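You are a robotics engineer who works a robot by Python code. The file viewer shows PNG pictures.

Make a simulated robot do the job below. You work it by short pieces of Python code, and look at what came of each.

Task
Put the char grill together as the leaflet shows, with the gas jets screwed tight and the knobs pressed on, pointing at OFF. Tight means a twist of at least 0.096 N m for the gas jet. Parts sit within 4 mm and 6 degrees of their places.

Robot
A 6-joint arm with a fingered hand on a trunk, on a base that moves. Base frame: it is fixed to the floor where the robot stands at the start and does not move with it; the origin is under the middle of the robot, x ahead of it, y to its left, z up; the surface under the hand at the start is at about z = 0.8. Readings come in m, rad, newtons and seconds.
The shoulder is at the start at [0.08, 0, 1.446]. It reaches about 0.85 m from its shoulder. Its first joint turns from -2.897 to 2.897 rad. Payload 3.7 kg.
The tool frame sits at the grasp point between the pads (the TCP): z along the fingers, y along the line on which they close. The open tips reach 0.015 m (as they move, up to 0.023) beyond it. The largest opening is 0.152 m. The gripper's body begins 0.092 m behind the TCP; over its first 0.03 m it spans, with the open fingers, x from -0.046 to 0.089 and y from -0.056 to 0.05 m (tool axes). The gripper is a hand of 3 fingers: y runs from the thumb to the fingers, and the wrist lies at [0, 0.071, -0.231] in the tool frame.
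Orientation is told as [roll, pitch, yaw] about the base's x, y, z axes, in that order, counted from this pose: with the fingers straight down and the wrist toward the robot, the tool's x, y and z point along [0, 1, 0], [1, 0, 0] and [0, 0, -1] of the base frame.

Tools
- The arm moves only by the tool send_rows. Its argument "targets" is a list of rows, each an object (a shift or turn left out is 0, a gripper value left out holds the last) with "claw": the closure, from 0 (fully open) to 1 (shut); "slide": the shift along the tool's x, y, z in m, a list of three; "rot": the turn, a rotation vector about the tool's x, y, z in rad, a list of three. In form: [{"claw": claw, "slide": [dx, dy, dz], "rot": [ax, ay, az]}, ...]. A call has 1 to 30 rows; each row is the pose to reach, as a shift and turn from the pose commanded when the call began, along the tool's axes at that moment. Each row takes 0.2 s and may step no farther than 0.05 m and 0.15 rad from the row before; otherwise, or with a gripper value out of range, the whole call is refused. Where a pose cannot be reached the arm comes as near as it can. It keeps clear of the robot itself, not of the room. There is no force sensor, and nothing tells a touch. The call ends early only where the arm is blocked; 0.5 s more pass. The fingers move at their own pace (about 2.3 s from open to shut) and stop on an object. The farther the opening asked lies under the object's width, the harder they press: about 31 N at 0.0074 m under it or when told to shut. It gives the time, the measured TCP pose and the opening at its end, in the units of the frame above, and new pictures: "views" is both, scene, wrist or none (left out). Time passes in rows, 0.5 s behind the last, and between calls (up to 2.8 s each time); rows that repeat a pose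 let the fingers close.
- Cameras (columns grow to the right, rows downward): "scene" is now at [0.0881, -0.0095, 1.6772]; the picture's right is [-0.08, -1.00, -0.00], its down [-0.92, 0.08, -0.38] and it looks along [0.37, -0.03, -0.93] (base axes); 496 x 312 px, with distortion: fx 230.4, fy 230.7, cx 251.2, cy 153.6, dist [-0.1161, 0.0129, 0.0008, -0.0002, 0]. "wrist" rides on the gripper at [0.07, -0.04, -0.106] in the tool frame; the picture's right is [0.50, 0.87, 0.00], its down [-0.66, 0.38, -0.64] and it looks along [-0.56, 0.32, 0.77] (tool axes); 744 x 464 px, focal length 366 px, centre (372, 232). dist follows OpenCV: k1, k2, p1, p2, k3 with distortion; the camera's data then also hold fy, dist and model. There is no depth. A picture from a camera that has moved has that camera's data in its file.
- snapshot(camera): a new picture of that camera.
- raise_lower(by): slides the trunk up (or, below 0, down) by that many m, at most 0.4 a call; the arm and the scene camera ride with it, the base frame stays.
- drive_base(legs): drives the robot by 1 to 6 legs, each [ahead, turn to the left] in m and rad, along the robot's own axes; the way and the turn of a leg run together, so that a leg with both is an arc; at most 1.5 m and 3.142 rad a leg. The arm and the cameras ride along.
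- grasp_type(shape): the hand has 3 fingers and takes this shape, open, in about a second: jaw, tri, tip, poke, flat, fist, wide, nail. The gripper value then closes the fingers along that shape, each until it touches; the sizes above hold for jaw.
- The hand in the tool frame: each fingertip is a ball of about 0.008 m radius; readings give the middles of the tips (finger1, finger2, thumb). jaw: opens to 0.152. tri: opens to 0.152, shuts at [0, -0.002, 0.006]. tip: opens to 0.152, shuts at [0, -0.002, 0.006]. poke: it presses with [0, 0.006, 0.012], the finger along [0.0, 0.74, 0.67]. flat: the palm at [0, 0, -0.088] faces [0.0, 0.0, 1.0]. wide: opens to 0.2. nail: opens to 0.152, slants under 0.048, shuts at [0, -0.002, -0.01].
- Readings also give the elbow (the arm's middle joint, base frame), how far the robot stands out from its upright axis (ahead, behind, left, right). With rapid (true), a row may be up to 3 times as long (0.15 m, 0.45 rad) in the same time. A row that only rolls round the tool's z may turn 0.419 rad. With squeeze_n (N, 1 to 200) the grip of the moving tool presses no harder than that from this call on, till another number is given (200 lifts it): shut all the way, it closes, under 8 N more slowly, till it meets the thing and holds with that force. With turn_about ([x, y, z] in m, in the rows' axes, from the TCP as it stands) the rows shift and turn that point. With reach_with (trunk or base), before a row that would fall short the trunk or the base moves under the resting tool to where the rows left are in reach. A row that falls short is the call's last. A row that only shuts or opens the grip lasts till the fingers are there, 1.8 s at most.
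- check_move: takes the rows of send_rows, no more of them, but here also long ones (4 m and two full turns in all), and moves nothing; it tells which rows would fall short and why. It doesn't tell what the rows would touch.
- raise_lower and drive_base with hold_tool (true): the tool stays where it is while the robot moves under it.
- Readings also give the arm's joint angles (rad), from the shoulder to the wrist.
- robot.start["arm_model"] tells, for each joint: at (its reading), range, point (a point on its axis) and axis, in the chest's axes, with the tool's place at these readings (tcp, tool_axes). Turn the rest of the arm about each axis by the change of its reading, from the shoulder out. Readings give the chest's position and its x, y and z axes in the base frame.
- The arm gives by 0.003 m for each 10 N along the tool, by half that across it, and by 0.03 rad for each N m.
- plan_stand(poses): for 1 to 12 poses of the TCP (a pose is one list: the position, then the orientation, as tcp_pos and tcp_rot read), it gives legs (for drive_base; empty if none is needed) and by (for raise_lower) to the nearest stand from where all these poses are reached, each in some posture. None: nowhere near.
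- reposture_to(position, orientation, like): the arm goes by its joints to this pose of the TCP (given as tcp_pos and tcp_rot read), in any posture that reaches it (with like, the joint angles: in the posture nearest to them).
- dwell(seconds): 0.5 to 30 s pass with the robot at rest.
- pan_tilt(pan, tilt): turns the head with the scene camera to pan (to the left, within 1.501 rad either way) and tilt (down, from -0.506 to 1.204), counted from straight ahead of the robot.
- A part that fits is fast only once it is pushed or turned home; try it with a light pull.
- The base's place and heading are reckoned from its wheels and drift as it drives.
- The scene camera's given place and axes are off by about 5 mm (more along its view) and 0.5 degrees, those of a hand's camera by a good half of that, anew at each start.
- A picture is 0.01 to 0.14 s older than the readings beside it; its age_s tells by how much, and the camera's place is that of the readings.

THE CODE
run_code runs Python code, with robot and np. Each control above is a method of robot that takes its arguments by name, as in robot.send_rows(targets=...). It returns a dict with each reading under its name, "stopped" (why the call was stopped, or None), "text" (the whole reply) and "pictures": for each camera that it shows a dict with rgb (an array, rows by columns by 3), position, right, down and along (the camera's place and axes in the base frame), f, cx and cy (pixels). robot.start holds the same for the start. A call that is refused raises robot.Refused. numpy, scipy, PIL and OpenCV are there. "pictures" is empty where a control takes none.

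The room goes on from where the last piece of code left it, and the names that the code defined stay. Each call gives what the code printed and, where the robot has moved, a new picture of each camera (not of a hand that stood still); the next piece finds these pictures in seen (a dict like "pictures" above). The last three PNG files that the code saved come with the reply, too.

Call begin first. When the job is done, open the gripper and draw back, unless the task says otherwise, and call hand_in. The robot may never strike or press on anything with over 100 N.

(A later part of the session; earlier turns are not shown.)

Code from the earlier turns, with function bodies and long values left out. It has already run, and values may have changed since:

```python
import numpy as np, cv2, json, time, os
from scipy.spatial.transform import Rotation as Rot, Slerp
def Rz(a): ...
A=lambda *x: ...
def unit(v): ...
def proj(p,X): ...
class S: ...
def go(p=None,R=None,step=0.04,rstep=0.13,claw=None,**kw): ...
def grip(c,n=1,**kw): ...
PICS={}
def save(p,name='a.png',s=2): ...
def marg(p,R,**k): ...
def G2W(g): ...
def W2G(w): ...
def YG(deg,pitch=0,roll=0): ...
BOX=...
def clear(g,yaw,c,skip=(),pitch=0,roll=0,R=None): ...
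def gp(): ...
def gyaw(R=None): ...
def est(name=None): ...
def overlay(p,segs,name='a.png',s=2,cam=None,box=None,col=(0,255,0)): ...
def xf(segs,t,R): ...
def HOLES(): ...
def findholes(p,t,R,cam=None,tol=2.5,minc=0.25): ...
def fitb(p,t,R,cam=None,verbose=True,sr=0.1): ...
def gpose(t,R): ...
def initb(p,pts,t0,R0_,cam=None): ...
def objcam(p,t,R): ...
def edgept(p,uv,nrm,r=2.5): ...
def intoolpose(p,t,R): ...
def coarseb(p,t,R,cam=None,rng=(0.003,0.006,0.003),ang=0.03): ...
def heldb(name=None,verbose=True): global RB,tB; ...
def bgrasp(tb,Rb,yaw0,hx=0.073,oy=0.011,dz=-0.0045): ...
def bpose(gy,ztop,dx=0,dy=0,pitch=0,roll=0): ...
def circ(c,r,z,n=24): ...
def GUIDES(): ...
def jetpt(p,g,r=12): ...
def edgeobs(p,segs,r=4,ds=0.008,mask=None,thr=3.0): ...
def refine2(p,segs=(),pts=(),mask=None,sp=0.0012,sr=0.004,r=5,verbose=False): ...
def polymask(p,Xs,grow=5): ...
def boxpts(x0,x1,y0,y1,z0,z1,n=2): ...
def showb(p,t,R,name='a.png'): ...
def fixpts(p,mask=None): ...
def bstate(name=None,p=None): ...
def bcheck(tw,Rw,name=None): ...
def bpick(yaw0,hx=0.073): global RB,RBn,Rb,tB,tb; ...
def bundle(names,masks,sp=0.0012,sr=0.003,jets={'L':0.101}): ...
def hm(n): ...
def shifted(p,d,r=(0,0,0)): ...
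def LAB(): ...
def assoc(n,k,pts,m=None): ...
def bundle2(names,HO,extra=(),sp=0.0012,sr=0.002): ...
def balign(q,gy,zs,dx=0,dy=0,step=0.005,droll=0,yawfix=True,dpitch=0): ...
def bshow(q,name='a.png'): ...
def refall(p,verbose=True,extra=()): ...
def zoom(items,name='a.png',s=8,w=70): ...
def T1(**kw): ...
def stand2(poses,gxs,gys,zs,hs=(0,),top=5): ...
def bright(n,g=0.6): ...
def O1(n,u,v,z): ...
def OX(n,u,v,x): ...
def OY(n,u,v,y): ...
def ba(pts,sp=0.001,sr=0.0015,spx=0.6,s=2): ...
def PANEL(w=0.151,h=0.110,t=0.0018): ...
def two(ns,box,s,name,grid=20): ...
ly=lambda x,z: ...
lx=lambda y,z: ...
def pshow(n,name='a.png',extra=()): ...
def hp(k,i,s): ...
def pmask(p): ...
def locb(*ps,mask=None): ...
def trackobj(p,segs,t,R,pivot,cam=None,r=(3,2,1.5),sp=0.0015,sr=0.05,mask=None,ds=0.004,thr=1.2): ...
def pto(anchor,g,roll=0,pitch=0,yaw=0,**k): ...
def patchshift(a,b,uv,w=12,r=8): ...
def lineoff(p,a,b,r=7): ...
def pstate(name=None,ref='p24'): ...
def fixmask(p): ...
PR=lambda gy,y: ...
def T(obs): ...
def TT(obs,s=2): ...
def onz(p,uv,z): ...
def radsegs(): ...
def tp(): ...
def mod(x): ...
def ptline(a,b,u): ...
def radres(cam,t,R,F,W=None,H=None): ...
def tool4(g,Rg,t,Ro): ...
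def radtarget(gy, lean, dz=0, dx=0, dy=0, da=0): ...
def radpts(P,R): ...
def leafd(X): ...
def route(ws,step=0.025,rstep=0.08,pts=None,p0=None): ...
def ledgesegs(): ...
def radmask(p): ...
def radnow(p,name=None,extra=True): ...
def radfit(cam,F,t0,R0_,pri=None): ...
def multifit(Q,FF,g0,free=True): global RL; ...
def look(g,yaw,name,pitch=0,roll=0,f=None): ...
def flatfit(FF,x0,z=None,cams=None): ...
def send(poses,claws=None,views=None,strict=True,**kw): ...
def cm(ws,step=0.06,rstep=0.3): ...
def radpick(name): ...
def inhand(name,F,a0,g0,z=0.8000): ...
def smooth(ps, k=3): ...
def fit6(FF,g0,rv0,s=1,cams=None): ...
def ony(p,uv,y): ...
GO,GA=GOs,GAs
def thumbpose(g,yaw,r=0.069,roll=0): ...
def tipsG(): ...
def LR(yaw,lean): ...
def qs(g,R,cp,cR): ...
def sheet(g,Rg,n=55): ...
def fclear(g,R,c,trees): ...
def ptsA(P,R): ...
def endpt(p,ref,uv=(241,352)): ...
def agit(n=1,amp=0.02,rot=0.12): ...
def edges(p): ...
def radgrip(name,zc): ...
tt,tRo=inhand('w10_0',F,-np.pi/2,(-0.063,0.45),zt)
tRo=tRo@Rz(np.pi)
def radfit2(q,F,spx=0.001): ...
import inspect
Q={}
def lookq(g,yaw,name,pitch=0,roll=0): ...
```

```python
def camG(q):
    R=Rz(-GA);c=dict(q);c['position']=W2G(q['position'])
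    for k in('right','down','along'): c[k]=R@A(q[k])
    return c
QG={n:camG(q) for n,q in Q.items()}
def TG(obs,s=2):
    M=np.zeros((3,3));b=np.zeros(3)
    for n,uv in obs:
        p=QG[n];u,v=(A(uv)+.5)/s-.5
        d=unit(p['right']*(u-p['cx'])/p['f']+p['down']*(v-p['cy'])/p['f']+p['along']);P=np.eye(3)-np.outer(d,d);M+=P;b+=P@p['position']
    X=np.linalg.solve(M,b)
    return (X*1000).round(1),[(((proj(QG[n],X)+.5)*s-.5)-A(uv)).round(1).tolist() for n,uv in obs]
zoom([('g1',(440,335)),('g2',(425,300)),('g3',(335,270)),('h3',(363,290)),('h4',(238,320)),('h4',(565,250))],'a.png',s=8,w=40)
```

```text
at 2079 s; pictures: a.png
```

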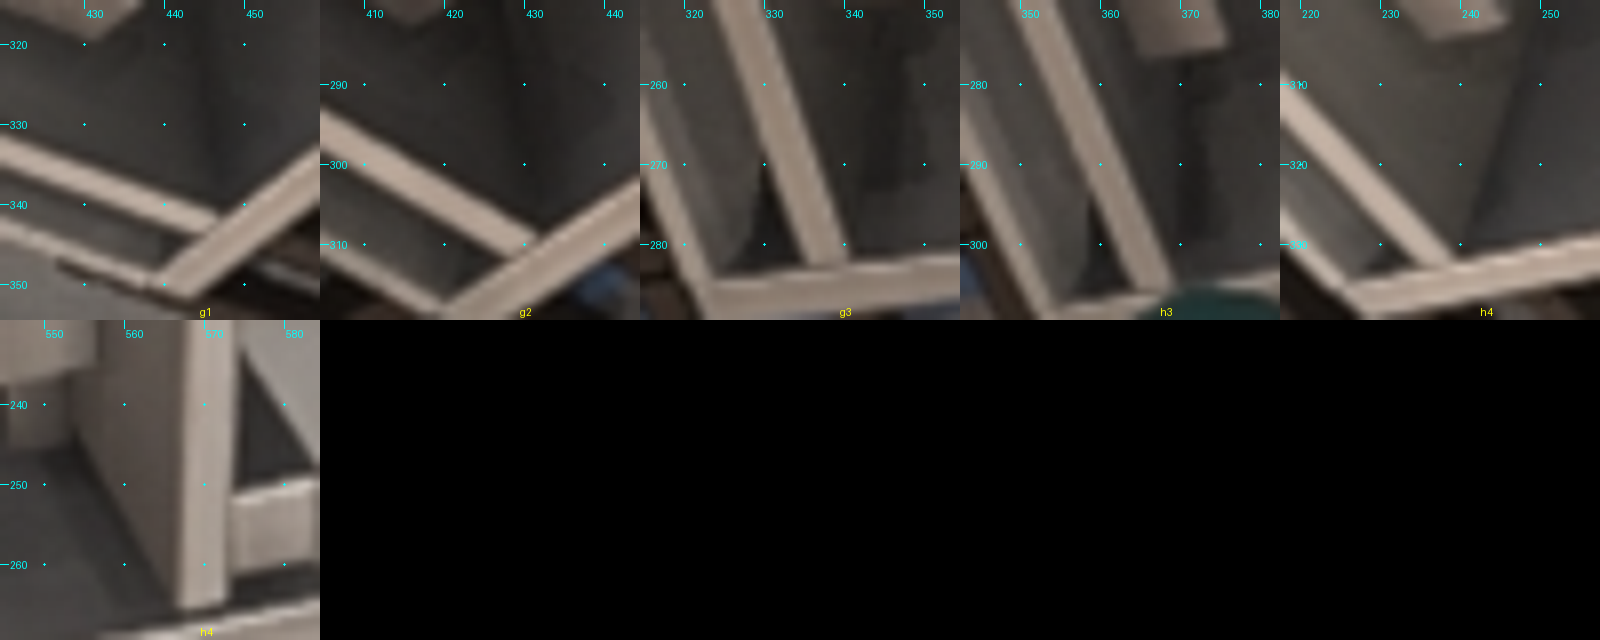

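```python
from scipy.ndimage import map_coordinates
def profx(n,z,x0,x1,y0,y1):
    p=QG[n];im=p['rgb'].astype(float).mean(2);xs=np.arange(x0,x1,0.0001);ys=np.linspace(y0,y1,30)
    X=np.array([[x,y,z] for x in xs for y in ys]);uv=proj(p,X)
    return xs,map_coordinates(im,[uv[:,1],uv[:,0]],order=1).reshape(len(xs),-1).mean(1)
def pedges(xs,v,th=8):
    from scipy.ndimage import gaussian_filter1d as gf
    d=gf(v,2.5,order=1)*10;return [(round(xs[i]*1000,1),int(d[i])) for i in range(1,len(d)-1) if abs(d[i])>th and abs(d[i])>=abs(d[i-1]) and abs(d[i])>abs(d[i+1])]
for z in (0.9345,0.917):
  print('z',z)
  for n,(y0,y1) in {'g1':(0.0,0.06),'g2':(0.03,0.09),'g3':(0.03,0.09),'h3':(0.0,0.08),'h4':(0.09,0.13)}.items():
    print(n,(QG[n]['position']*1000).round(),pedges(*profx(n,z,0.17,0.222,y0,y1)))
for z in (0.9345,0.917):
  print('z',z)
  for n,(y0,y1) in {'h4':(0.095,0.125),'h5':(0.02,0.08)}.items():
    print(n,(QG[n]['position']*1000).round(),pedges(*profx(n,z,-0.06,-0.02,y0,y1),th=6))
print(TG([('g1',(446.5,340.7)),('g2',(431.3,308.8)),('g3',(340.3,281.7)),('h3',(368.8,304.5)),('h4',(239,331.5))],1))
print(TG([('g1',(436.7,315)),('h3',(375.3,274.5)),('h4',(245.5,301.7))],1))
```

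```text
z 0.9345
g1 [   3.  -29. 1101.] [(np.float64(170.5), 21), (np.float64(171.7), 28), (np.float64(179.8), -24), (np.float64(197.0), 61), (np.float64(200.8), -65), (np.float64(208.4), 47), (np.float64(210.6), -18)]
g2 [  67.  -11. 1093.] [(np.float64(170.4), -9), (np.float64(172.5), -20), (np.float64(175.2), 33), (np.float64(176.8), 15), (np.float64(184.4), -23), (np.float64(196.6), 85), (np.float64(200.2), -91), (np.float64(208.2), 46), (np.float64(210.2), -25)]
g3 [ 148.  -20. 1097.] [(np.float64(172.6), 15), (np.float64(180.8), -26), (np.float64(182.2), 33), (np.float64(185.6), -29), (np.float64(186.5), 48), (np.float64(191.4), -8), (np.float64(194.0), -36), (np.float64(195.3), 9), (np.float64(199.1), 83), (np.float64(201.3), 9), (np.float64(202.7), -101), (np.float64(208.0), 12), (np.float64(210.8), 72), (np.float64(212.4), -24), (np.float64(213.2), 14)]
h3 [ 139.  -58. 1106.] [(np.float64(177.7), -29), (np.float64(179.1), 41), (np.float64(180.1), -8), (np.float64(182.9), -28), (np.float64(183.9), 54), (np.float64(187.9), -8), (np.float64(191.5), -42), (np.float64(192.9), 9), (np.float64(196.8), 78), (np.float64(200.4), -87), (np.float64(205.8), 19), (np.float64(208.5), 61), (np.float64(210.0), -22), (np.float64(211.0), 9)]
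h4 [  25.  -45. 1099.] [(np.float64(171.9), 22), (np.float64(173.5), 27), (np.float64(181.5), -18), (np.float64(196.9), 57), (np.float64(200.6), -63), (np.float64(205.5), 8), (np.float64(208.4), 46), (np.float64(210.9), -35)]
z 0.917
g1 [   3.  -29. 1101.] [(np.float64(170.6), 20), (np.float64(179.2), -25), (np.float64(187.5), 22), (np.float64(189.4), 26), (np.float64(198.2), -22), (np.float64(217.3), 58), (np.float64(221.3), -60)]
g2 [  67.  -11. 1093.] [(np.float64(172.1), -12), (np.float64(175.8), 13), (np.float64(181.0), -8), (np.float64(184.2), -21), (np.float64(187.1), 33), (np.float64(188.9), 12), (np.float64(197.4), -22), (np.float64(210.8), 80), (np.float64(214.9), -85)]
g3 [ 148.  -20. 1097.] [(np.float64(175.2), 19), (np.float64(184.4), -30), (np.float64(185.8), 44), (np.float64(186.9), -9), (np.float64(189.7), -29), (np.float64(190.6), 48), (np.float64(199.0), -38), (np.float64(200.4), 8), (np.float64(204.6), 80), (np.float64(207.1), 8), (np.float64(208.6), -99), (np.float64(214.5), 11), (np.float64(217.6), 69), (np.float64(219.4), -25), (np.float64(220.3), 13)]
h3 [ 139.  -58. 1106.] [(np.float64(171.6), -9), (np.float64(172.5), 23), (np.float64(181.6), -34), (np.float64(183.1), 52), (np.float64(184.3), -8), (np.float64(187.4), -31), (np.float64(188.4), 53), (np.float64(196.8), -44), (np.float64(198.4), 9), (np.float64(202.7), 76), (np.float64(206.6), -86), (np.float64(212.6), 17), (np.float64(215.5), 60), (np.float64(217.3), -22), (np.float64(218.3), 9)]
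h4 [  25.  -45. 1099.] [(np.float64(181.2), -16), (np.float64(182.2), -14), (np.float64(187.5), 30), (np.float64(189.4), 33), (np.float64(193.0), -8), (np.float64(198.1), -20), (np.float64(215.1), 52), (np.float64(219.3), -62)]
z 0.9345
h4 [  25.  -45. 1099.] [(np.float64(-44.7), -48), (np.float64(-43.8), 35), (np.float64(-40.9), -72), (np.float64(-35.2), -11), (np.float64(-34.3), 32), (np.float64(-32.4), 15), (np.float64(-27.8), 10), (np.float64(-26.7), -60), (np.float64(-22.7), 8), (np.float64(-20.9), 6)]
h5 [ -48.  -45. 1099.] [(np.float64(-54.8), -7), (np.float64(-53.2), -15), (np.float64(-51.8), -30), (np.float64(-50.3), 27), (np.float64(-48.4), 18), (np.float64(-45.8), -57), (np.float64(-44.2), 71), (np.float64(-40.8), -62), (np.float64(-39.2), 19), (np.float64(-33.3), -49), (np.float64(-32.1), 12), (np.float64(-31.2), 13), (np.float64(-26.4), -34)]
z 0.917
h4 [  25.  -45. 1099.] [(np.float64(-52.1), -32), (np.float64(-51.2), 37), (np.float64(-47.9), -72), (np.float64(-41.5), -11), (np.float64(-40.6), 31), (np.float64(-38.9), 21), (np.float64(-34.5), -7), (np.float64(-33.4), 16), (np.float64(-32.3), -63), (np.float64(-30.0), 38), (np.float64(-28.0), 11)]
h5 [ -48.  -45. 1099.] [(np.float64(-55.6), -6), (np.float64(-53.8), -16), (np.float64(-52.4), -25), (np.float64(-50.6), 32), (np.float64(-48.4), 21), (np.float64(-45.7), -74), (np.float64(-43.9), 61), (np.float64(-40.2), -63), (np.float64(-38.5), 18), (np.float64(-31.8), -62), (np.float64(-29.4), 12), (np.float64(-24.2), -34)]
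(array([198.8, 153.4, 932.5]), [[0.2, 0.0], [-0.3, 0.5], [1.9, -0.1], [-1.4, 0.1], [0.1, -0.4]])
(array([188.4, 137.6, 918.8]), [[-0.1, -0.9], [0.1, 0.3], [-0.4, 0.6]])
at 2079 s; pictures: none, as the robot has not moved
```

```python
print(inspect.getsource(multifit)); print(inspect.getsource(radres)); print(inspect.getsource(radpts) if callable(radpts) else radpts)
overlay(Q['h4'],xf(radsegs(),G2W((0.0775,0.101,0.890)),Rz(GA)),'a.png',3,box=(180,110,580,300))
overlay(Q['h5'],xf(radsegs(),G2W((-0.071,0.2215,0.801)),Rz(GA)),'b.png',4,box=(400,140,650,280))
```

```text
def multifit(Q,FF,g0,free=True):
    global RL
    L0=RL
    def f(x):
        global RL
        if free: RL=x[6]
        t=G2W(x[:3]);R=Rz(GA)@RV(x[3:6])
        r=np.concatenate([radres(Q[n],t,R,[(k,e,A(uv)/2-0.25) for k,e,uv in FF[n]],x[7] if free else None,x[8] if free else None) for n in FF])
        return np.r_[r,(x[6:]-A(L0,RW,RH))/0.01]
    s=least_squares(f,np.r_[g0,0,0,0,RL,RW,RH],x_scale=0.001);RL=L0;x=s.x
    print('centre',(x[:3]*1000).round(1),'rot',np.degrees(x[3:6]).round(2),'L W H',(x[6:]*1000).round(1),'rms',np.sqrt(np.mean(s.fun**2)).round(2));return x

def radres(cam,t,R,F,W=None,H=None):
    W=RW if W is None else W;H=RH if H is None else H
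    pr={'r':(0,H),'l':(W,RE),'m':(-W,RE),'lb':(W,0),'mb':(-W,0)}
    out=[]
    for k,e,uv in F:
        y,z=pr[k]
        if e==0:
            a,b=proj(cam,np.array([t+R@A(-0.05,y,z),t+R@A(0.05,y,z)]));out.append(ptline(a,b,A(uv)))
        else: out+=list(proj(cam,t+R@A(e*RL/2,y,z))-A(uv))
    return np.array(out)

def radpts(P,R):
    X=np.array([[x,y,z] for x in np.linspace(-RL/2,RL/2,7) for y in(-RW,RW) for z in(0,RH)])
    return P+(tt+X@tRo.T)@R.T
at 2079 s; pictures: a.png, b.png
```

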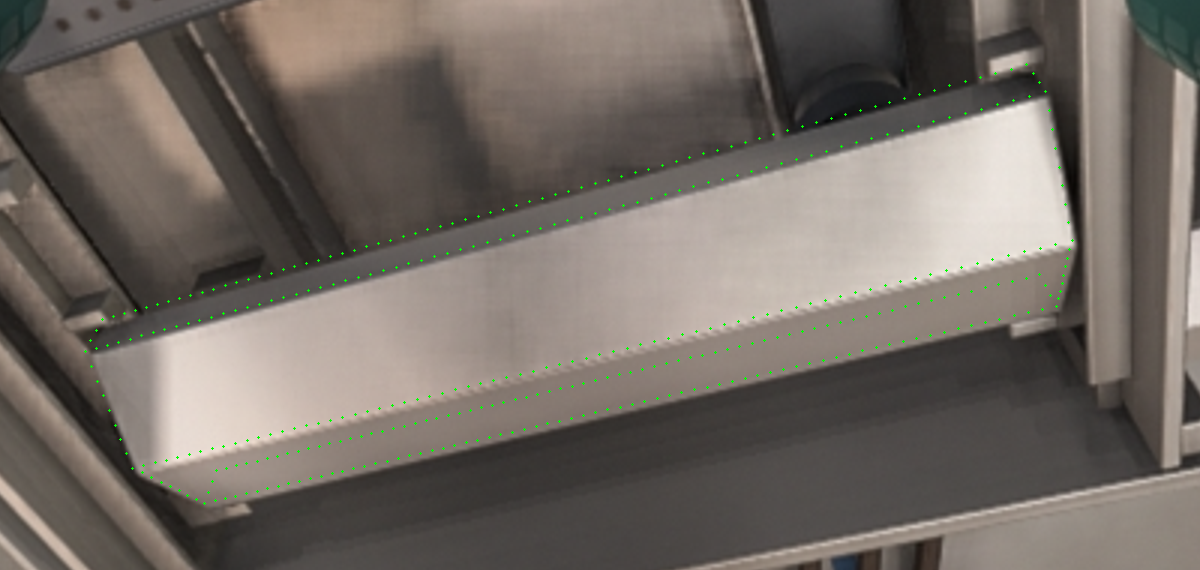

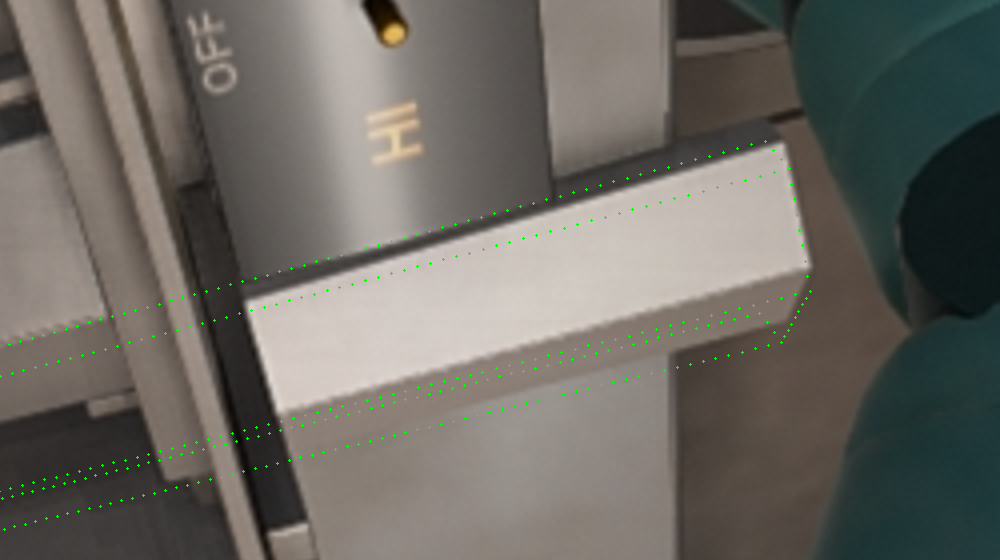

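```python
BOX['fascia']=([-0.121,-0.158,0.8],[-0.05,0.158,0.8475]); BOX['stemL']=([-0.094,0.097,0.8],[-0.085,0.105,0.86])
grip(0.44,n=2)
wsx=[(G2W((0.0,0.12,0.985)),YG(110)),(G2W((-0.05,0.23,0.975)),YG(100)),(G2W((-0.071,0.235,0.90)),YG(92))]
print(cm(wsx))
for c in (0.4,0.44,0.48):
    print(c,[clear((gx,0.230,0.812),92,c) for gx in(-0.071,-0.076)])
print(clear((-0.071,0.235,0.90),92,0.44))
ps=route(wsx,step=0.035,rstep=0.12); send(ps)
p=est('r1'); overlay(p,xf(radsegs(),G2W((-0.071,0.2175,0.801)),Rz(GA+np.radians(2))),'a.png',2)
```

```text
every row is in reach
fingertips at the last pose, as now bent (base frame): [[0.173, 0.106, 0.895], [0.258, 0.13, 0.895], [0.237, 0.044, 0.895]]
0.4 [(np.float64(-2.0), 'fascia'), (np.float64(-2.0), 'fascia')]
0.44 [(np.float64(-0.1), 'fascia'), (np.float64(-0.1), 'fascia')]
0.48 [(np.float64(1.7), 'fascia'), (np.float64(1.7), 'fascia')]
(np.float64(10.2), 'wallL')
ok True n 10 marg 0.19 env (0.007, 'grill') leaf None
at 2083 s; pictures: scene, wrist, a.png
```

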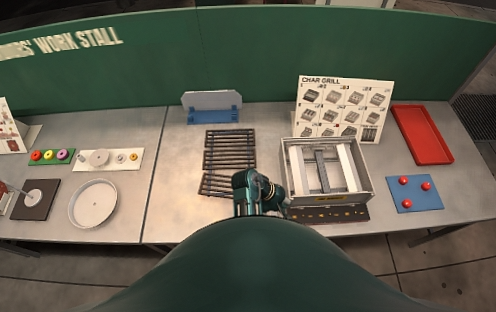

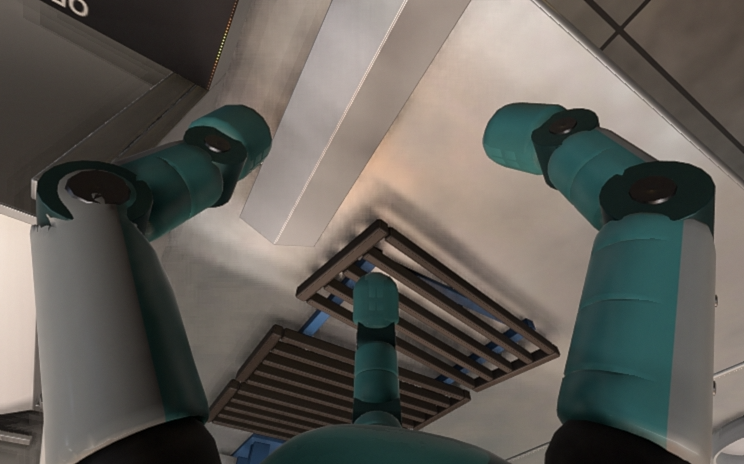

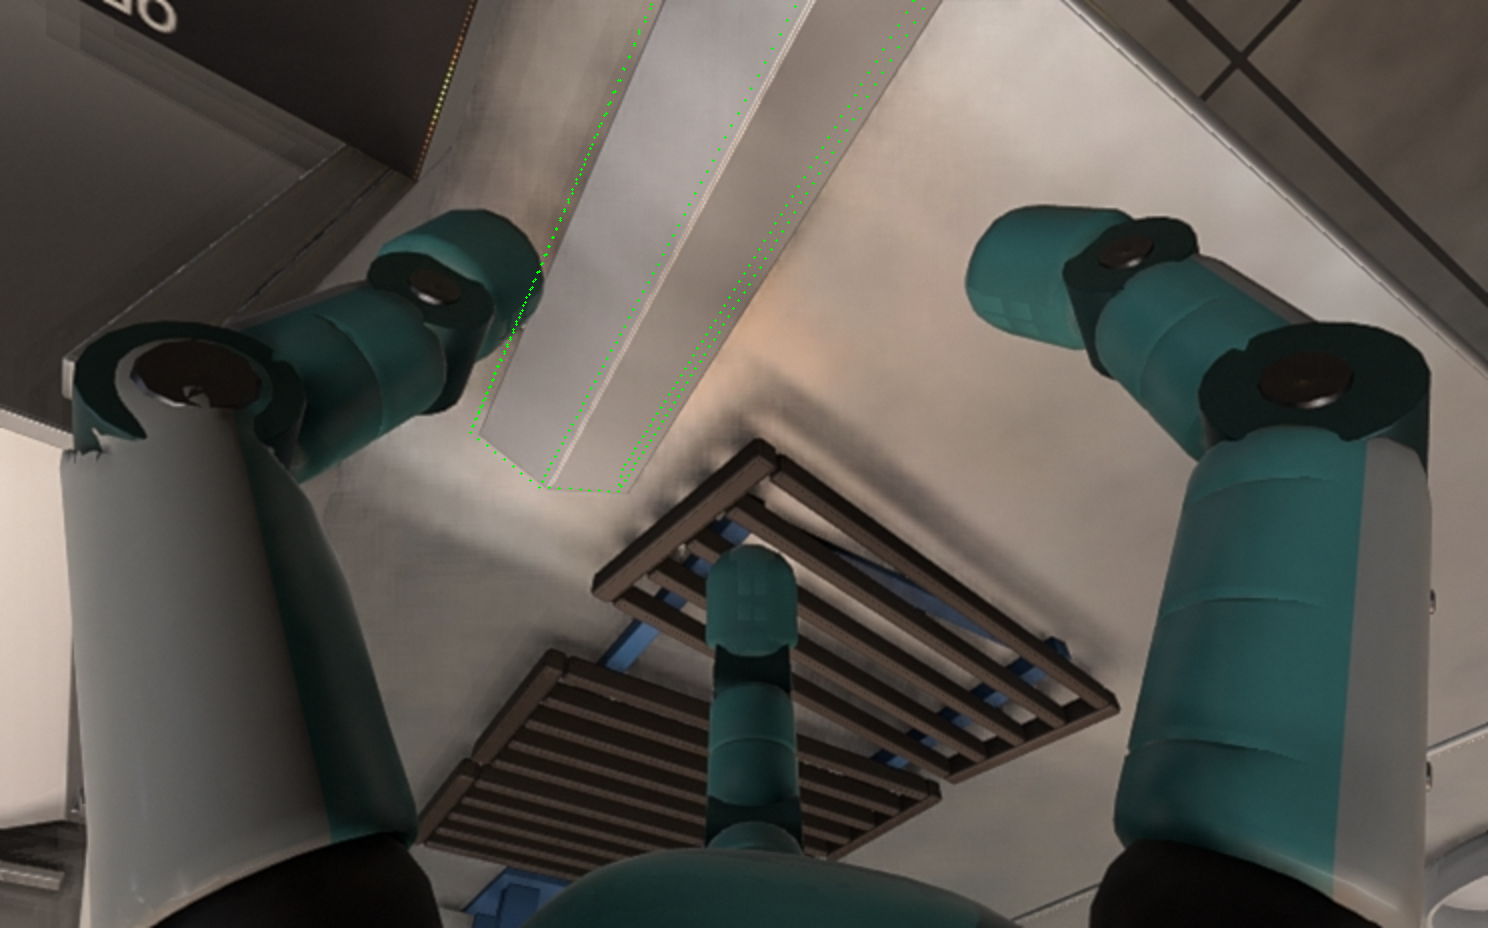

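```python
p=PICS['r1']
print('fascia',onz(p,A(417,180)/2,0.8465),onz(p,A(475,2)/2,0.8465))
print('grate',[ (onz(p,A(uv)/2,0.821)*1000).round(1) for uv in[(765,445),(598,590),(1117,708),(950,780)]])
FF={'r1':[('r',1,(551,488)),('m',1,(479,434)),('l',1,(629,492)),('r',0,(810,2)),('m',0,(664,2)),('l',0,(942,2))]}
x=flatfit(FF,[-0.071,0.22,0.03])
FF['h5']=[('r',-1,(1204,413)),('m',-1,(1193,352)),('r',0,(941,487))]
x=flatfit(FF,[-0.071,0.22,0.03])
```

```text
fascia [-0.0547  0.1615  0.8465] [-0.0938  0.1613  0.8465]
grate [array([-15.7, 278.3, 821. ]), array([ 81. , 262.6, 821. ]), array([ 29.9, 505.5, 821. ]), array([124.5, 487.2, 821. ])]
centre [-74.  219.9 802.6] ang 2.31 res [-0.6  0.1  0.6 -0.3  0.   0.2 -0.5  0.1  0.5  0.5]
centre [-71.8 220.2 800. ] ang 2.35 res [-0.5 -0.2  1.1 -0.3 -0.4 -0.2 -0.1 -0.4  1.7  0.6  1.2 -0.5  1.  -0.9 -0.3]
at 2083 s; pictures: none, as the robot has not moved
```

```python
BOX['fascia']=([-0.121,-0.16,0.8],[-0.05,0.1615,0.8475])
BOX['grate1']=([-0.017,0.272,0.8],[0.12,0.50,0.822])
for c,r_ in((0.2,0.069),(0.1,0.077),(0.0,0.084)):
  for yaw in(100,105):
    P,R=thumbpose((-0.088,0.1795,0.8115),yaw,r=r_); g=W2G(P)
    print(c,yaw,clear(g,yaw,c),(np.array([W2G(P+R@A(r_*np.sin(a),r_*np.cos(a),0.006)) for a in np.radians([60,-60])])*1000).round().tolist(),round(marg(P,R),2))
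print([clear((-0.088,0.242,0.812),92,c) for c in(0.36,0.4,0.44)])
```

```text
0.2 100 (np.float64(6.0), 'fascia') [[-165.0, 271.0, 812.0], [-47.0, 292.0, 812.0]] 0.6
0.2 105 (np.float64(6.1), 'fascia') [[-173.0, 264.0, 812.0], [-57.0, 295.0, 812.0]] 0.66
0.1 100 (np.float64(9.5), 'fascia') [[-174.0, 282.0, 812.0], [-42.0, 305.0, 812.0]] 0.58
0.1 105 (np.float64(9.5), 'fascia') [[-182.0, 274.0, 812.0], [-53.0, 308.0, 812.0]] 0.64
0.0 100 (np.float64(8.7), 'fascia') [[-182.0, 291.0, 812.0], [-38.0, 316.0, 812.0]] 0.56
0.0 105 (np.float64(8.7), 'fascia') [[-191.0, 282.0, 812.0], [-50.0, 320.0, 812.0]] 0.62
[(np.float64(4.7), 'fascia'), (np.float64(6.5), 'fascia'), (np.float64(8.4), 'fascia')]
at 2083 s; pictures: none, as the robot has not moved
```

```python
go(G2W((-0.06,0.275,0.90)),step=0.02)
grip(0.2,n=3)
w1=[thumbpose((0.058,0.2245,0.87),105,roll=12),thumbpose((0.058,0.2245,0.8235),105,roll=12)]
print(cm(w1))
send(route(w1,step=0.02)); print(tipsG())
send(route([thumbpose((0.030,0.2245,0.8235),105,roll=12)],step=0.005)); print(tipsG())
est('r2')
send(route([thumbpose((0.040,0.2245,0.8245),105,roll=12),thumbpose((0.040,0.228,0.865),105,roll=12)],step=0.012))
w2=[thumbpose((-0.088,0.2,0.875),105),thumbpose((-0.088,0.181,0.86),105)]
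print(cm(w2))
send(route(w2,step=0.025)); print(tipsG())
p=est('r3'); overlay(p,xf(radsegs(),G2W((-0.088,0.220,0.801)),Rz(GA+np.radians(2.3))),'a.png',2)
```

```text
every row is in reach
fingertips at the last pose, as now bent (base frame): [[0.248, 0.174, 0.842], [0.352, 0.233, 0.848], [0.35, 0.115, 0.825]]
ok True n 9 marg 0.27 env (-0.013, 'left') leaf None
[[-26.0, 308.2, 842.3], [89.8, 339.2, 846.7], [58.8, 225.5, 824.1]]
ok True n 6 marg 0.63 env (-0.013, 'left') leaf None
[[-54.7, 307.6, 841.9], [61.1, 338.6, 846.4], [31.5, 223.5, 823.0]]
ok True n 5 marg 0.49 env (-0.013, 'left') leaf None
every row is in reach
fingertips at the last pose, as now bent (base frame): [[0.117, 0.097, 0.861], [0.221, 0.157, 0.86], [0.22, 0.037, 0.861]]
ok True n 7 marg 0.42 env (0.014, 'fascia') leaf None
[[-172.3, 264.2, 862.3], [-56.6, 295.6, 860.4], [-87.5, 180.2, 862.6]]
at 2093 s; pictures: scene, wrist, a.png
```

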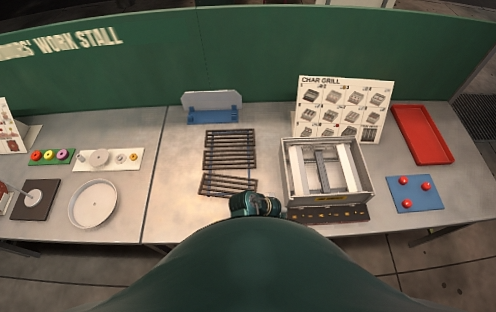

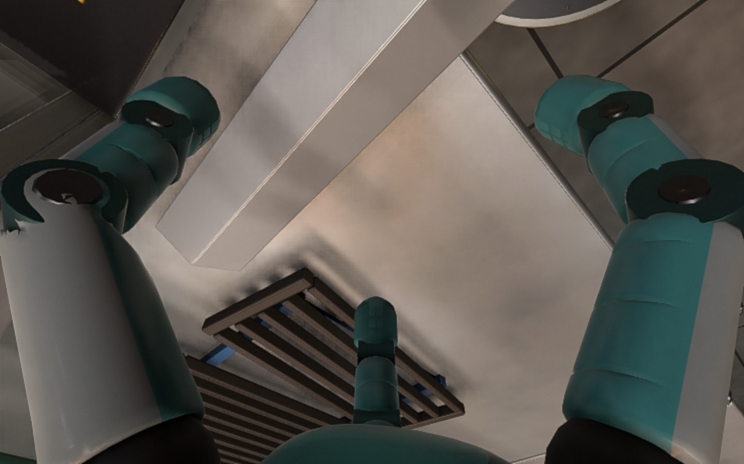

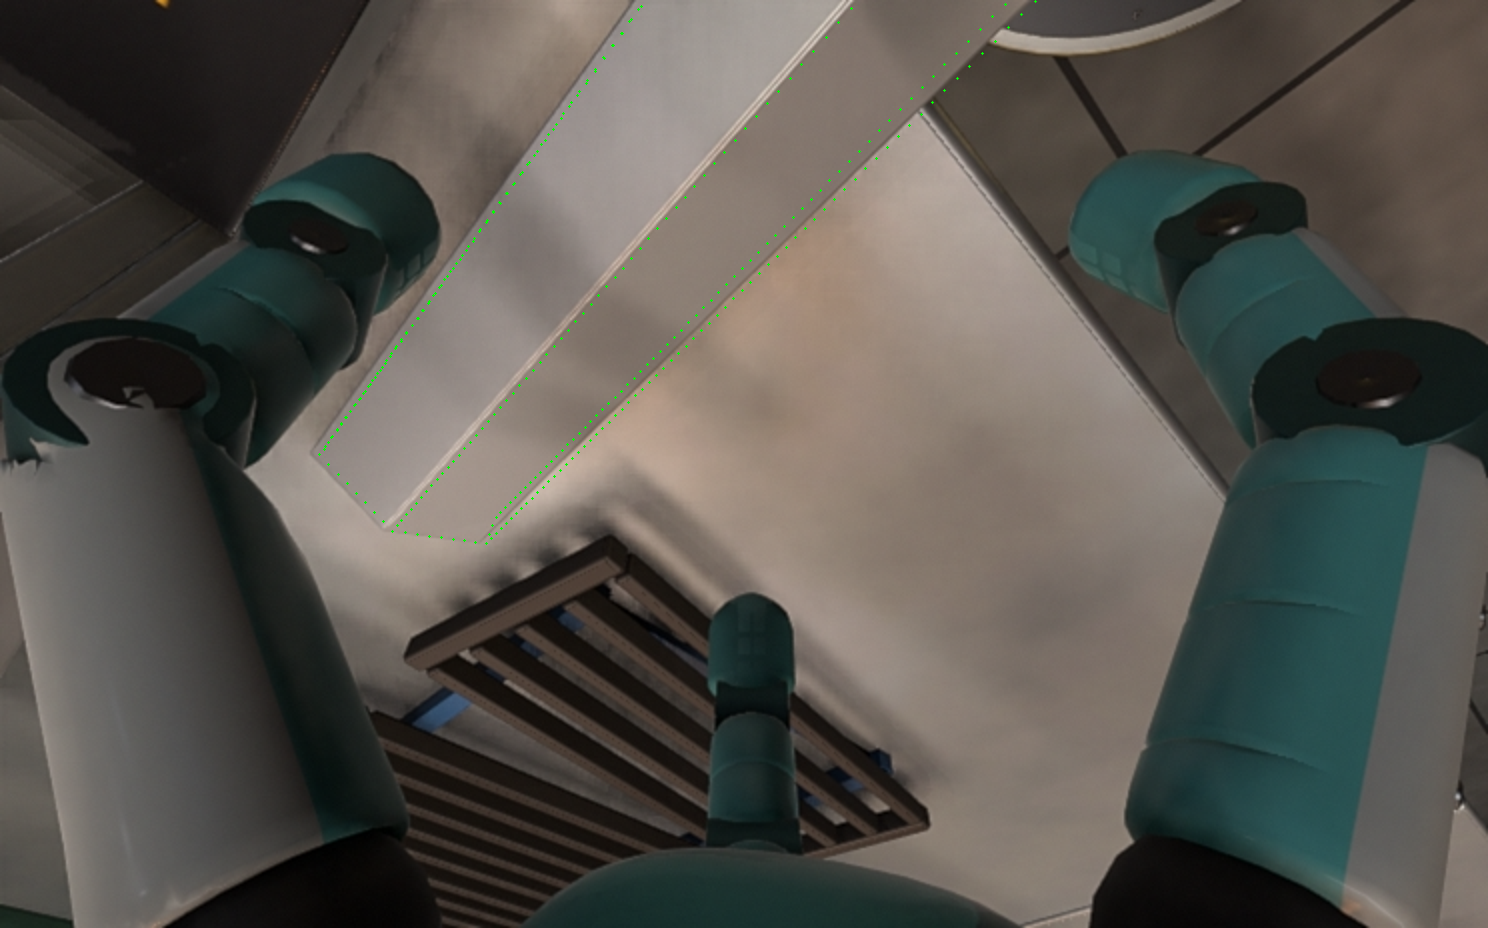

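```python
send(route([thumbpose((-0.088,0.180,0.8115),105)],step=0.008)); print(tipsG())
est('r4')
send(route([thumbpose((-0.088,0.194,0.8115),105)],step=0.003)); print(tipsG())
send(route([thumbpose((-0.088,0.190,0.8125),105),thumbpose((-0.088,0.190,0.85),105)],step=0.01))
grip(0.36,n=2)
send(route([(G2W((-0.088,0.242,0.853)),YG(92))],step=0.02))
p=est('r5'); overlay(p,xf(radsegs(),G2W((-0.088,0.230,0.801)),Rz(GA+np.radians(2.3))),'a.png',2)
```

```text
ok True n 7 marg 0.53 env (-0.021, 'left') leaf None
[[-173.0, 265.3, 814.3], [-57.2, 296.6, 812.4], [-88.3, 181.2, 814.6]]
ok True n 5 marg 0.62 env (-0.021, 'left') leaf None
[[-172.0, 279.2, 812.1], [-56.2, 310.4, 810.4], [-87.3, 195.0, 812.8]]
ok True n 5 marg 0.52 env (-0.021, 'left') leaf None
ok True n 3 marg 0.42 env (0.01, 'left') leaf None
at 2099 s; pictures: scene, wrist, a.png
```

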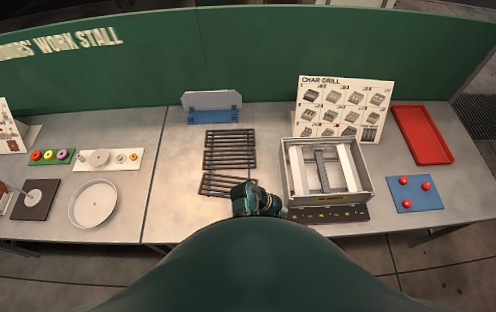

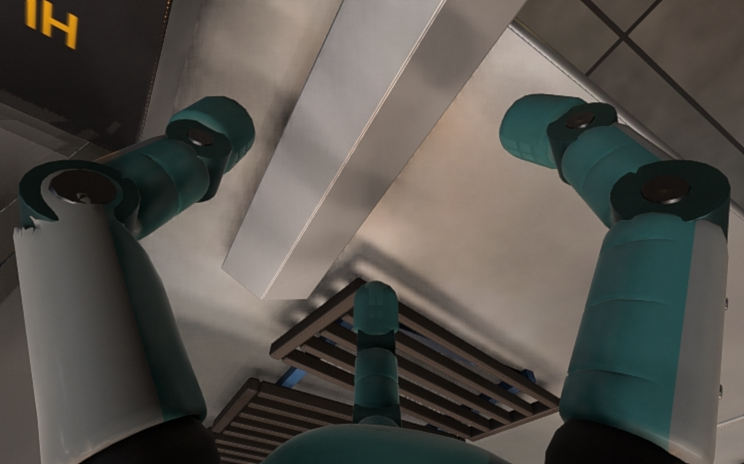

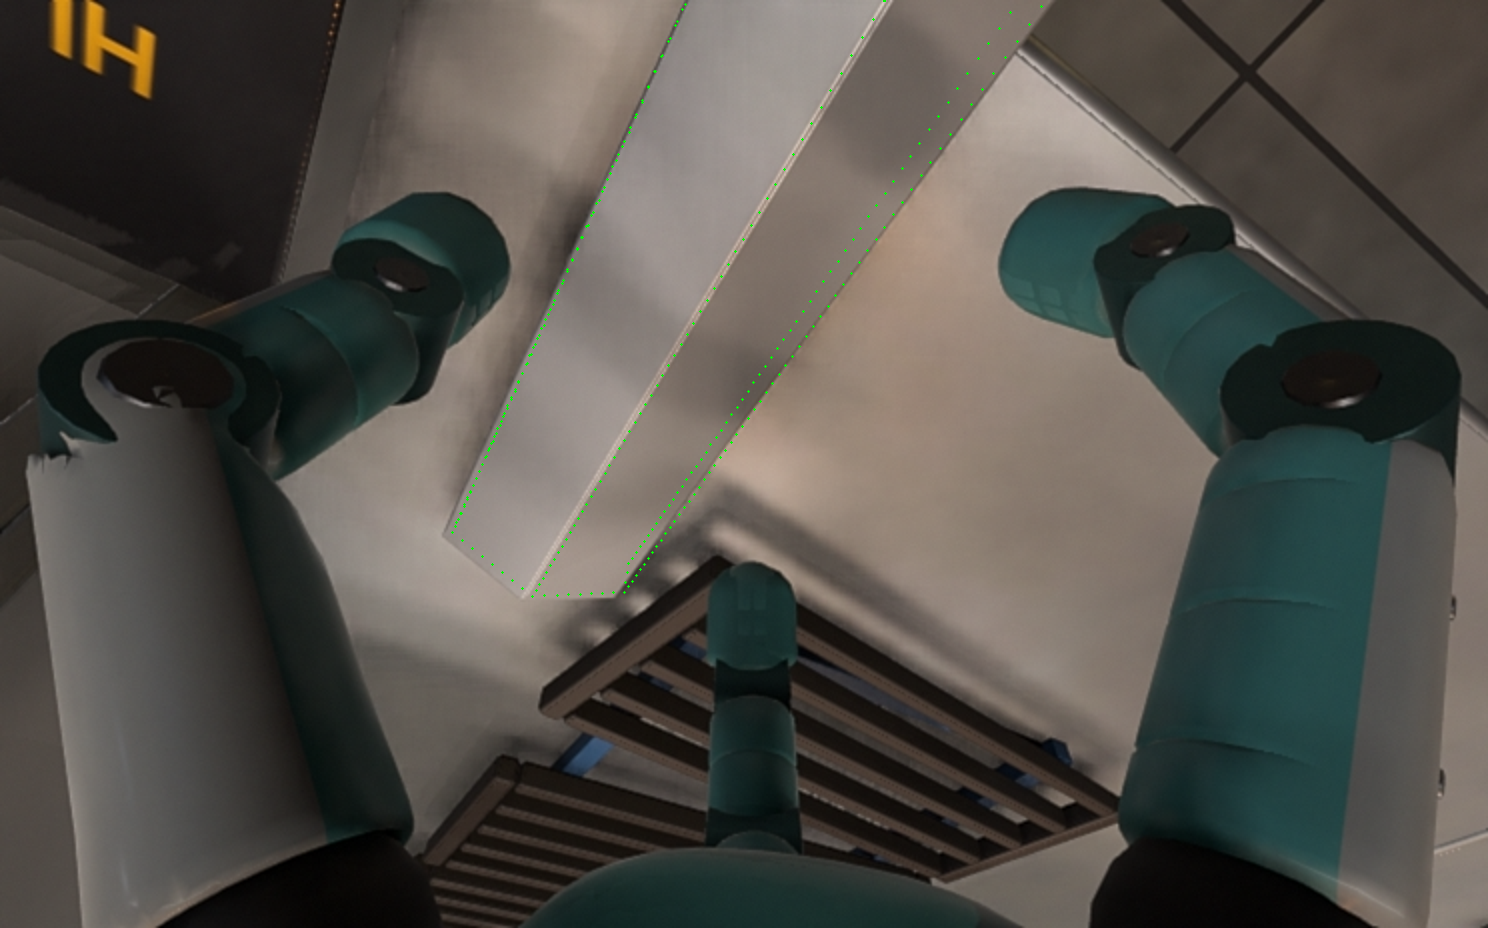

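```python
FF={'r5':[('r',1,(524,599)),('m',1,(444,535)),('l',1,(617,596)),('r',0,(888,2)),('m',0,(684,2)),('l',0,(1053,2))]}
x=flatfit(FF,[-0.088,0.23,0.03],z=0.8005)
a=x[2];g=A(x[0],x[1],0)+Rz(a)@A(0,0.012,0);yaw=90+np.degrees(a)
print(g,yaw,clear((g[0],g[1],0.812),yaw,0.36),tipsG(),tp())
go(G2W((g[0],g[1],0.822)),YG(yaw),step=0.008)
p=est('r6');print(tipsG(),gp(),np.degrees(Rot.from_matrix(S.R@S.Rc.T).as_rotvec()).round(2))
overlay(p,xf(radsegs(),G2W((x[0],x[1],0.8005)),Rz(GA+a)),'a.png',2)
```

```text
centre [-84.9 229.9 801. ] ang 1.52 res [-0.  -0.1  0.5  0.  -1.  -0.4  0.4 -2.2  1.5  0. ]
[-0.0852  0.2418  0.    ] 91.5220351837992 (np.float64(4.5), 'fascia') [[-136.3, 268.8, 848.1], [-39.1, 272.1, 848.9], [-84.8, 185.3, 848.7]] ([[48.6, 27.7, 6.1], [-48.6, 27.9, 6.0], [-0.2, -57.4, 5.7]], 96.7)
[[-134.2, 270.4, 816.2], [-36.3, 271.8, 817.2], [-82.4, 185.2, 817.1]] [-84.2 242.6 822.9] [ 0.13 -0.26  0.04]
at 2100 s; pictures: scene, wrist, a.png
```

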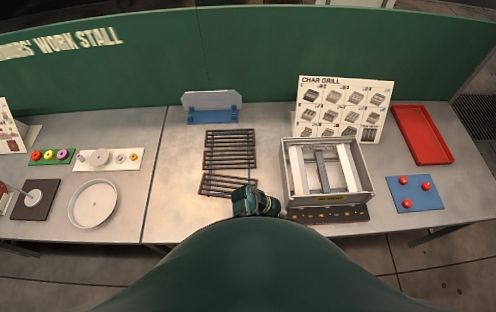

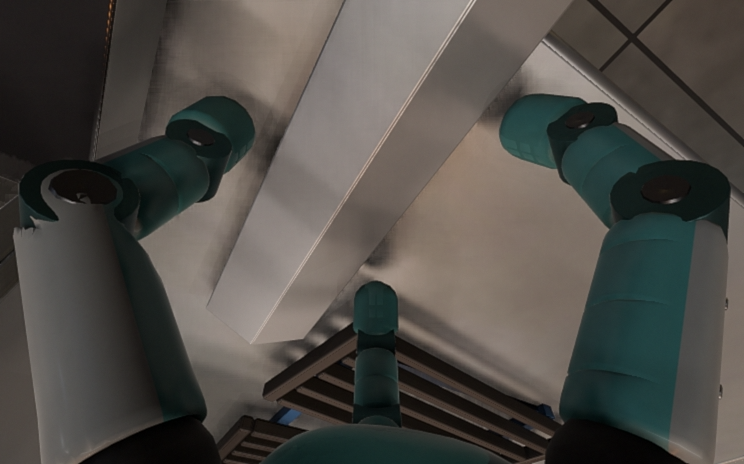

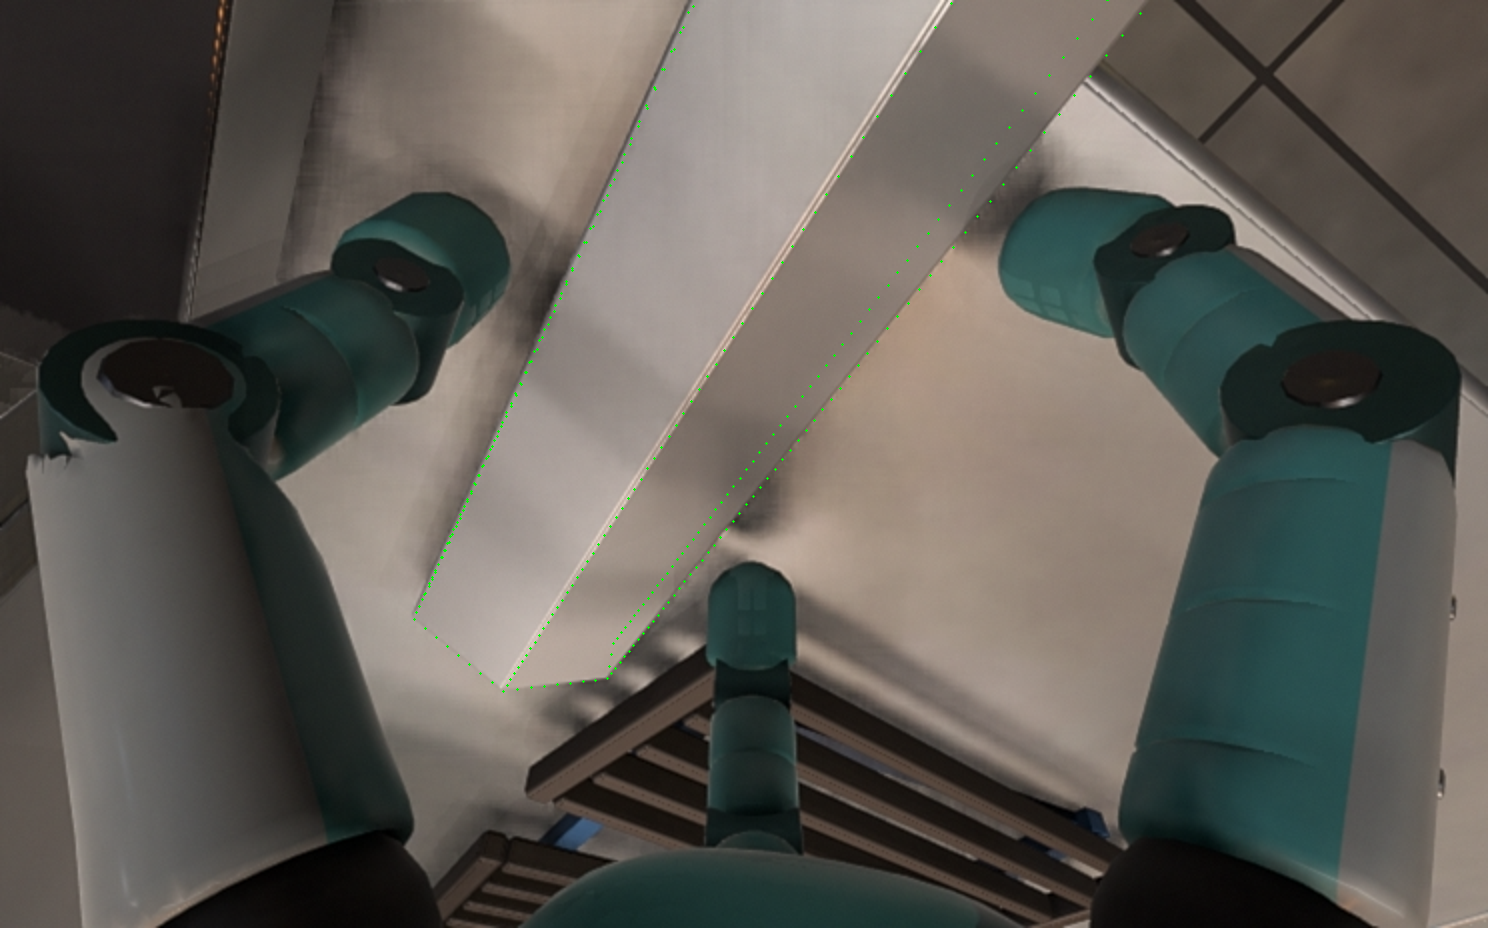

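```python
go(S.pc+Rz(GA)@A(-0.0005,0.0005,0),step=0.003)
radgrip('r7',0.8150)
```

```text
([[46.1, 26.3, 6.6], [-45.4, 25.6, 5.8], [0.0, -50.8, 5.4]], 86.4) [-0.0857  0.2423  0.8115] [-84.6 243.  814. ]
([[33.1, 18.8, 4.2], [-32.0, 18.4, 5.1], [-0.7, -48.6, 6.3]], 71.1) [-83.9 242.2 814.2]
([[33.1, 18.8, 4.2], [-32.0, 18.4, 5.1], [-0.7, -48.6, 6.3]], 71.1) [-85.9 242.5 825.1] (-0.5, 0.0, 0.95) [334.9, 593.2, 510.4] [334.7, 592.0, 509.8] vs good (4.25, 2.0, 0.77)
at 2111 s; pictures: scene, wrist, a.png
```

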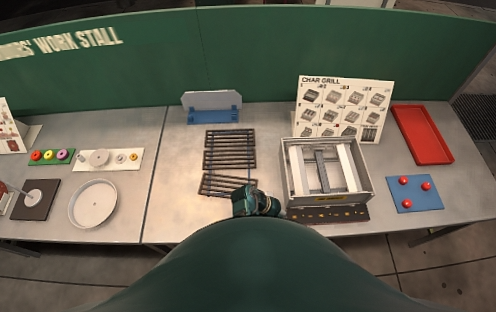

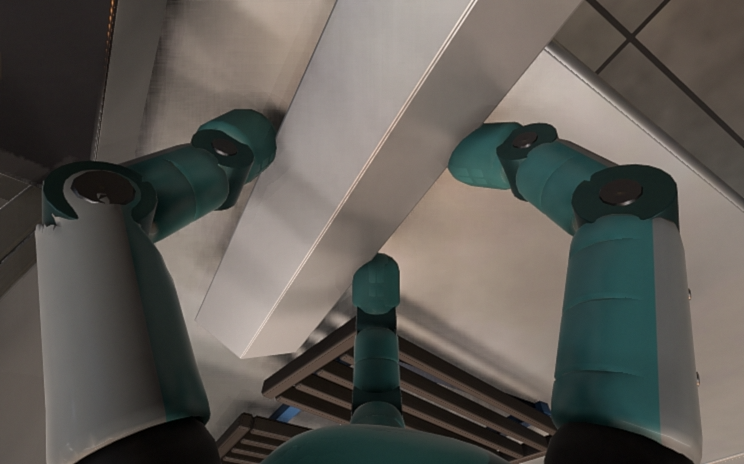

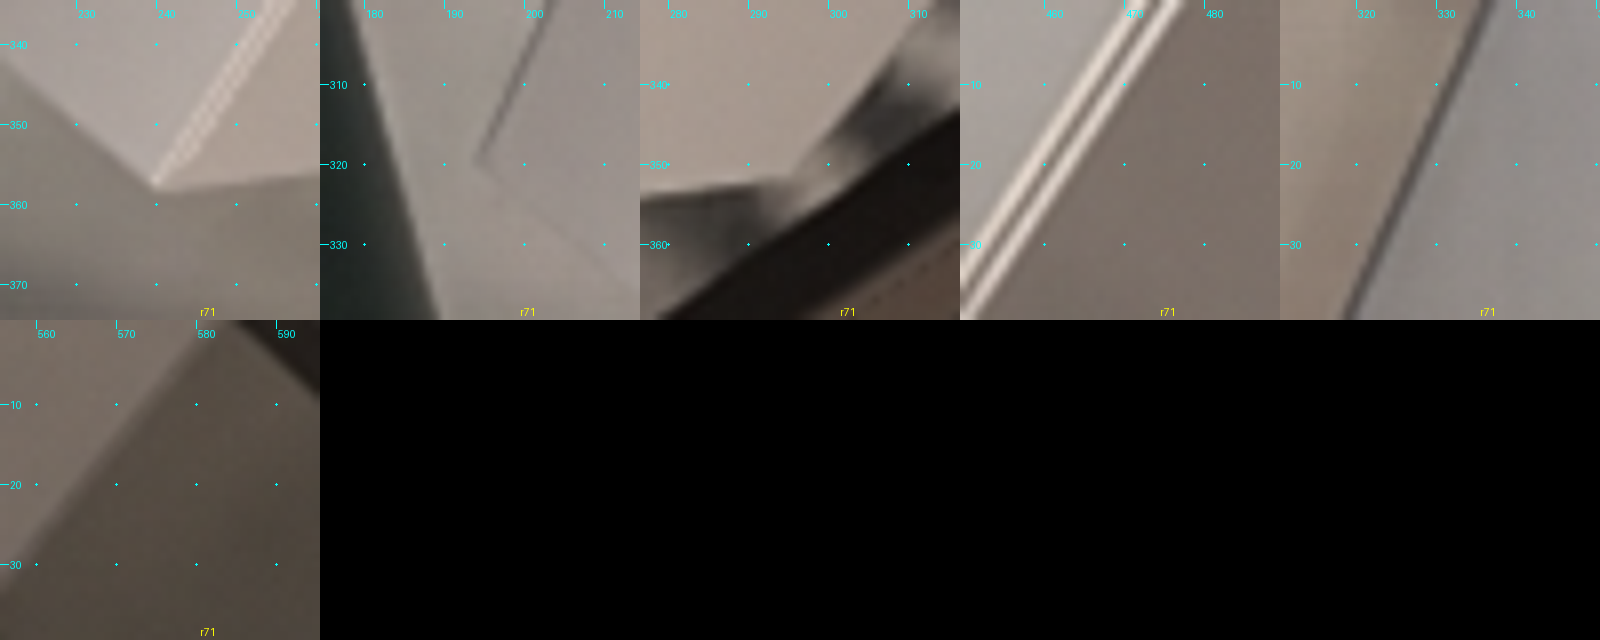

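```python
print('old',tt,np.degrees(Rot.from_matrix(YG(90).T@Rz(GA)@tRo.T).as_rotvec()))
F=[('r',1,(239.8,358.0)),('m',1,(193.5,319.7)),('l',1,(295.2,351.2)),('r',0,(473.5,0)),('m',0,(335.3,0)),('l',0,(581.5,0))]
t_,Ro_=inhand('r70',F,np.radians(1.5),(-0.085,0.23),z=0.8003)
print(np.degrees(Rot.from_matrix(Ro_@tRo.T).as_rotvec()))
for n in('w7','r71'): print(n,edges(PICS[n]))
```

```text
old [ 0.0003 -0.0147  0.0148] [ 0.3919 -0.0781  0.2693]
[-0.0842  0.2271  0.0195] 1.1156728903334807 [ 0.  -0.2  0.2  0.5 -0.6 -0.7 -0.1 -0.6  0.7] t [ 0.0005 -0.0154  0.0144]
[0.333  0.249  0.5792]
w7 [329.8, 571.1, 504.8]
r71 [334.7, 592.0, 509.8]
at 2111 s; pictures: none, as the robot has not moved
```

```python
tt,tRo=t_,Ro_
Pt,Rt=radtarget(0,0,dz=0,dx=-0.003)
print(W2G(Pt),gyaw(Rt) if callable(gyaw) else None)
wa=[(G2W((-0.083,0.246,0.87)),S.Rc),(G2W((-0.06,0.252,0.925)),S.Rc),(G2W((-0.02,0.245,0.963)),Rt)]
wb=[(G2W((0.05,0.19,0.963)),Rt),(G2W((W2G(Pt)[0],W2G(Pt)[1],0.963)),Rt)]
print(cm(wa+wb+[(Pt,Rt)]))
print([clear(W2G(P),91,0.5,R=R) for P,R in wa+wb+[(Pt,Rt)]])
send(route(wa[:1],step=0.008))
p=est('r8');print(endpt(p,PICS['r71']),edges(p),tp())
```

```text
[0.075  0.0154 0.9034] 90.31085096031137
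every row is in reach
fingertips at the last pose, as now bent (base frame): [[0.382, -0.073, 0.9], [0.445, -0.058, 0.901], [0.431, -0.13, 0.9]]
[(np.float64(26.9), 'wallL'), (np.float64(27.3), 'wallL'), (np.float64(37.3), 'wallL'), (np.float64(14.1), 'wallL'), (np.float64(54.9), 'radL'), (np.float64(8.0), 'bM')]
ok True n 6 marg 0.36 env (-0.011, 'left') leaf None
(-0.25, 0.0, 0.96) [334.7, 589.7, 509.9] ([[33.1, 18.8, 4.2], [-32.0, 18.4, 5.1], [-0.7, -48.6, 6.3]], 70.8)
at 2113 s; pictures: scene, wrist
```

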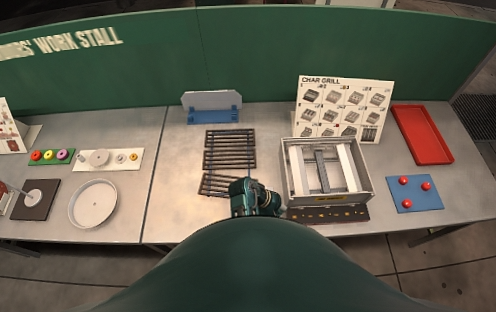

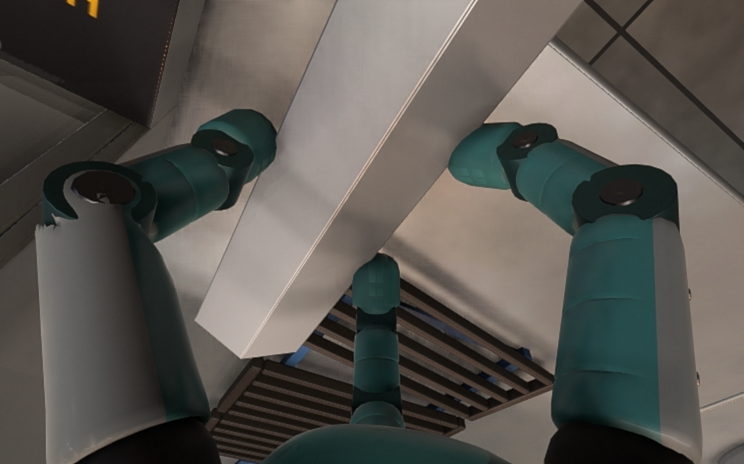

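```python
send(route(wa[1:],step=0.014))
p=est('r9');e=endpt(p,PICS['r71']);print(e,edges(p))
if abs(e[0])<1.6 and abs(e[1])<1.6:
    P2,R2=radtarget(0,0,dz=0.035,dx=-0.002)
    send(route(wb+[(P2,R2)],step=0.016))
    p=est('r10');print(endpt(p,PICS['r71']),edges(p))
    q=radnow(p,'a.png')
```

```text
ok True n 9 marg 0.12 env (0.024, 'grill') leaf None
(-0.25, 0.0, 0.98) [334.7, 578.4, 509.9]
ok True n 20 marg 0.14 env (-0.013, 'grill') leaf None
(0.0, -1.5, 0.74) [332.9, 579.1, 508.1]
rad centre [ 76.7   0.5 927.6] rot deg [-0.1 -0.4 -0.2] corners [[-31.2, 28.0, 926.8], [-31.4, -26.4, 926.9], [184.8, 27.4, 928.3], [184.6, -27.0, 928.4]]
at 2119 s; pictures: scene, wrist, a.png
```

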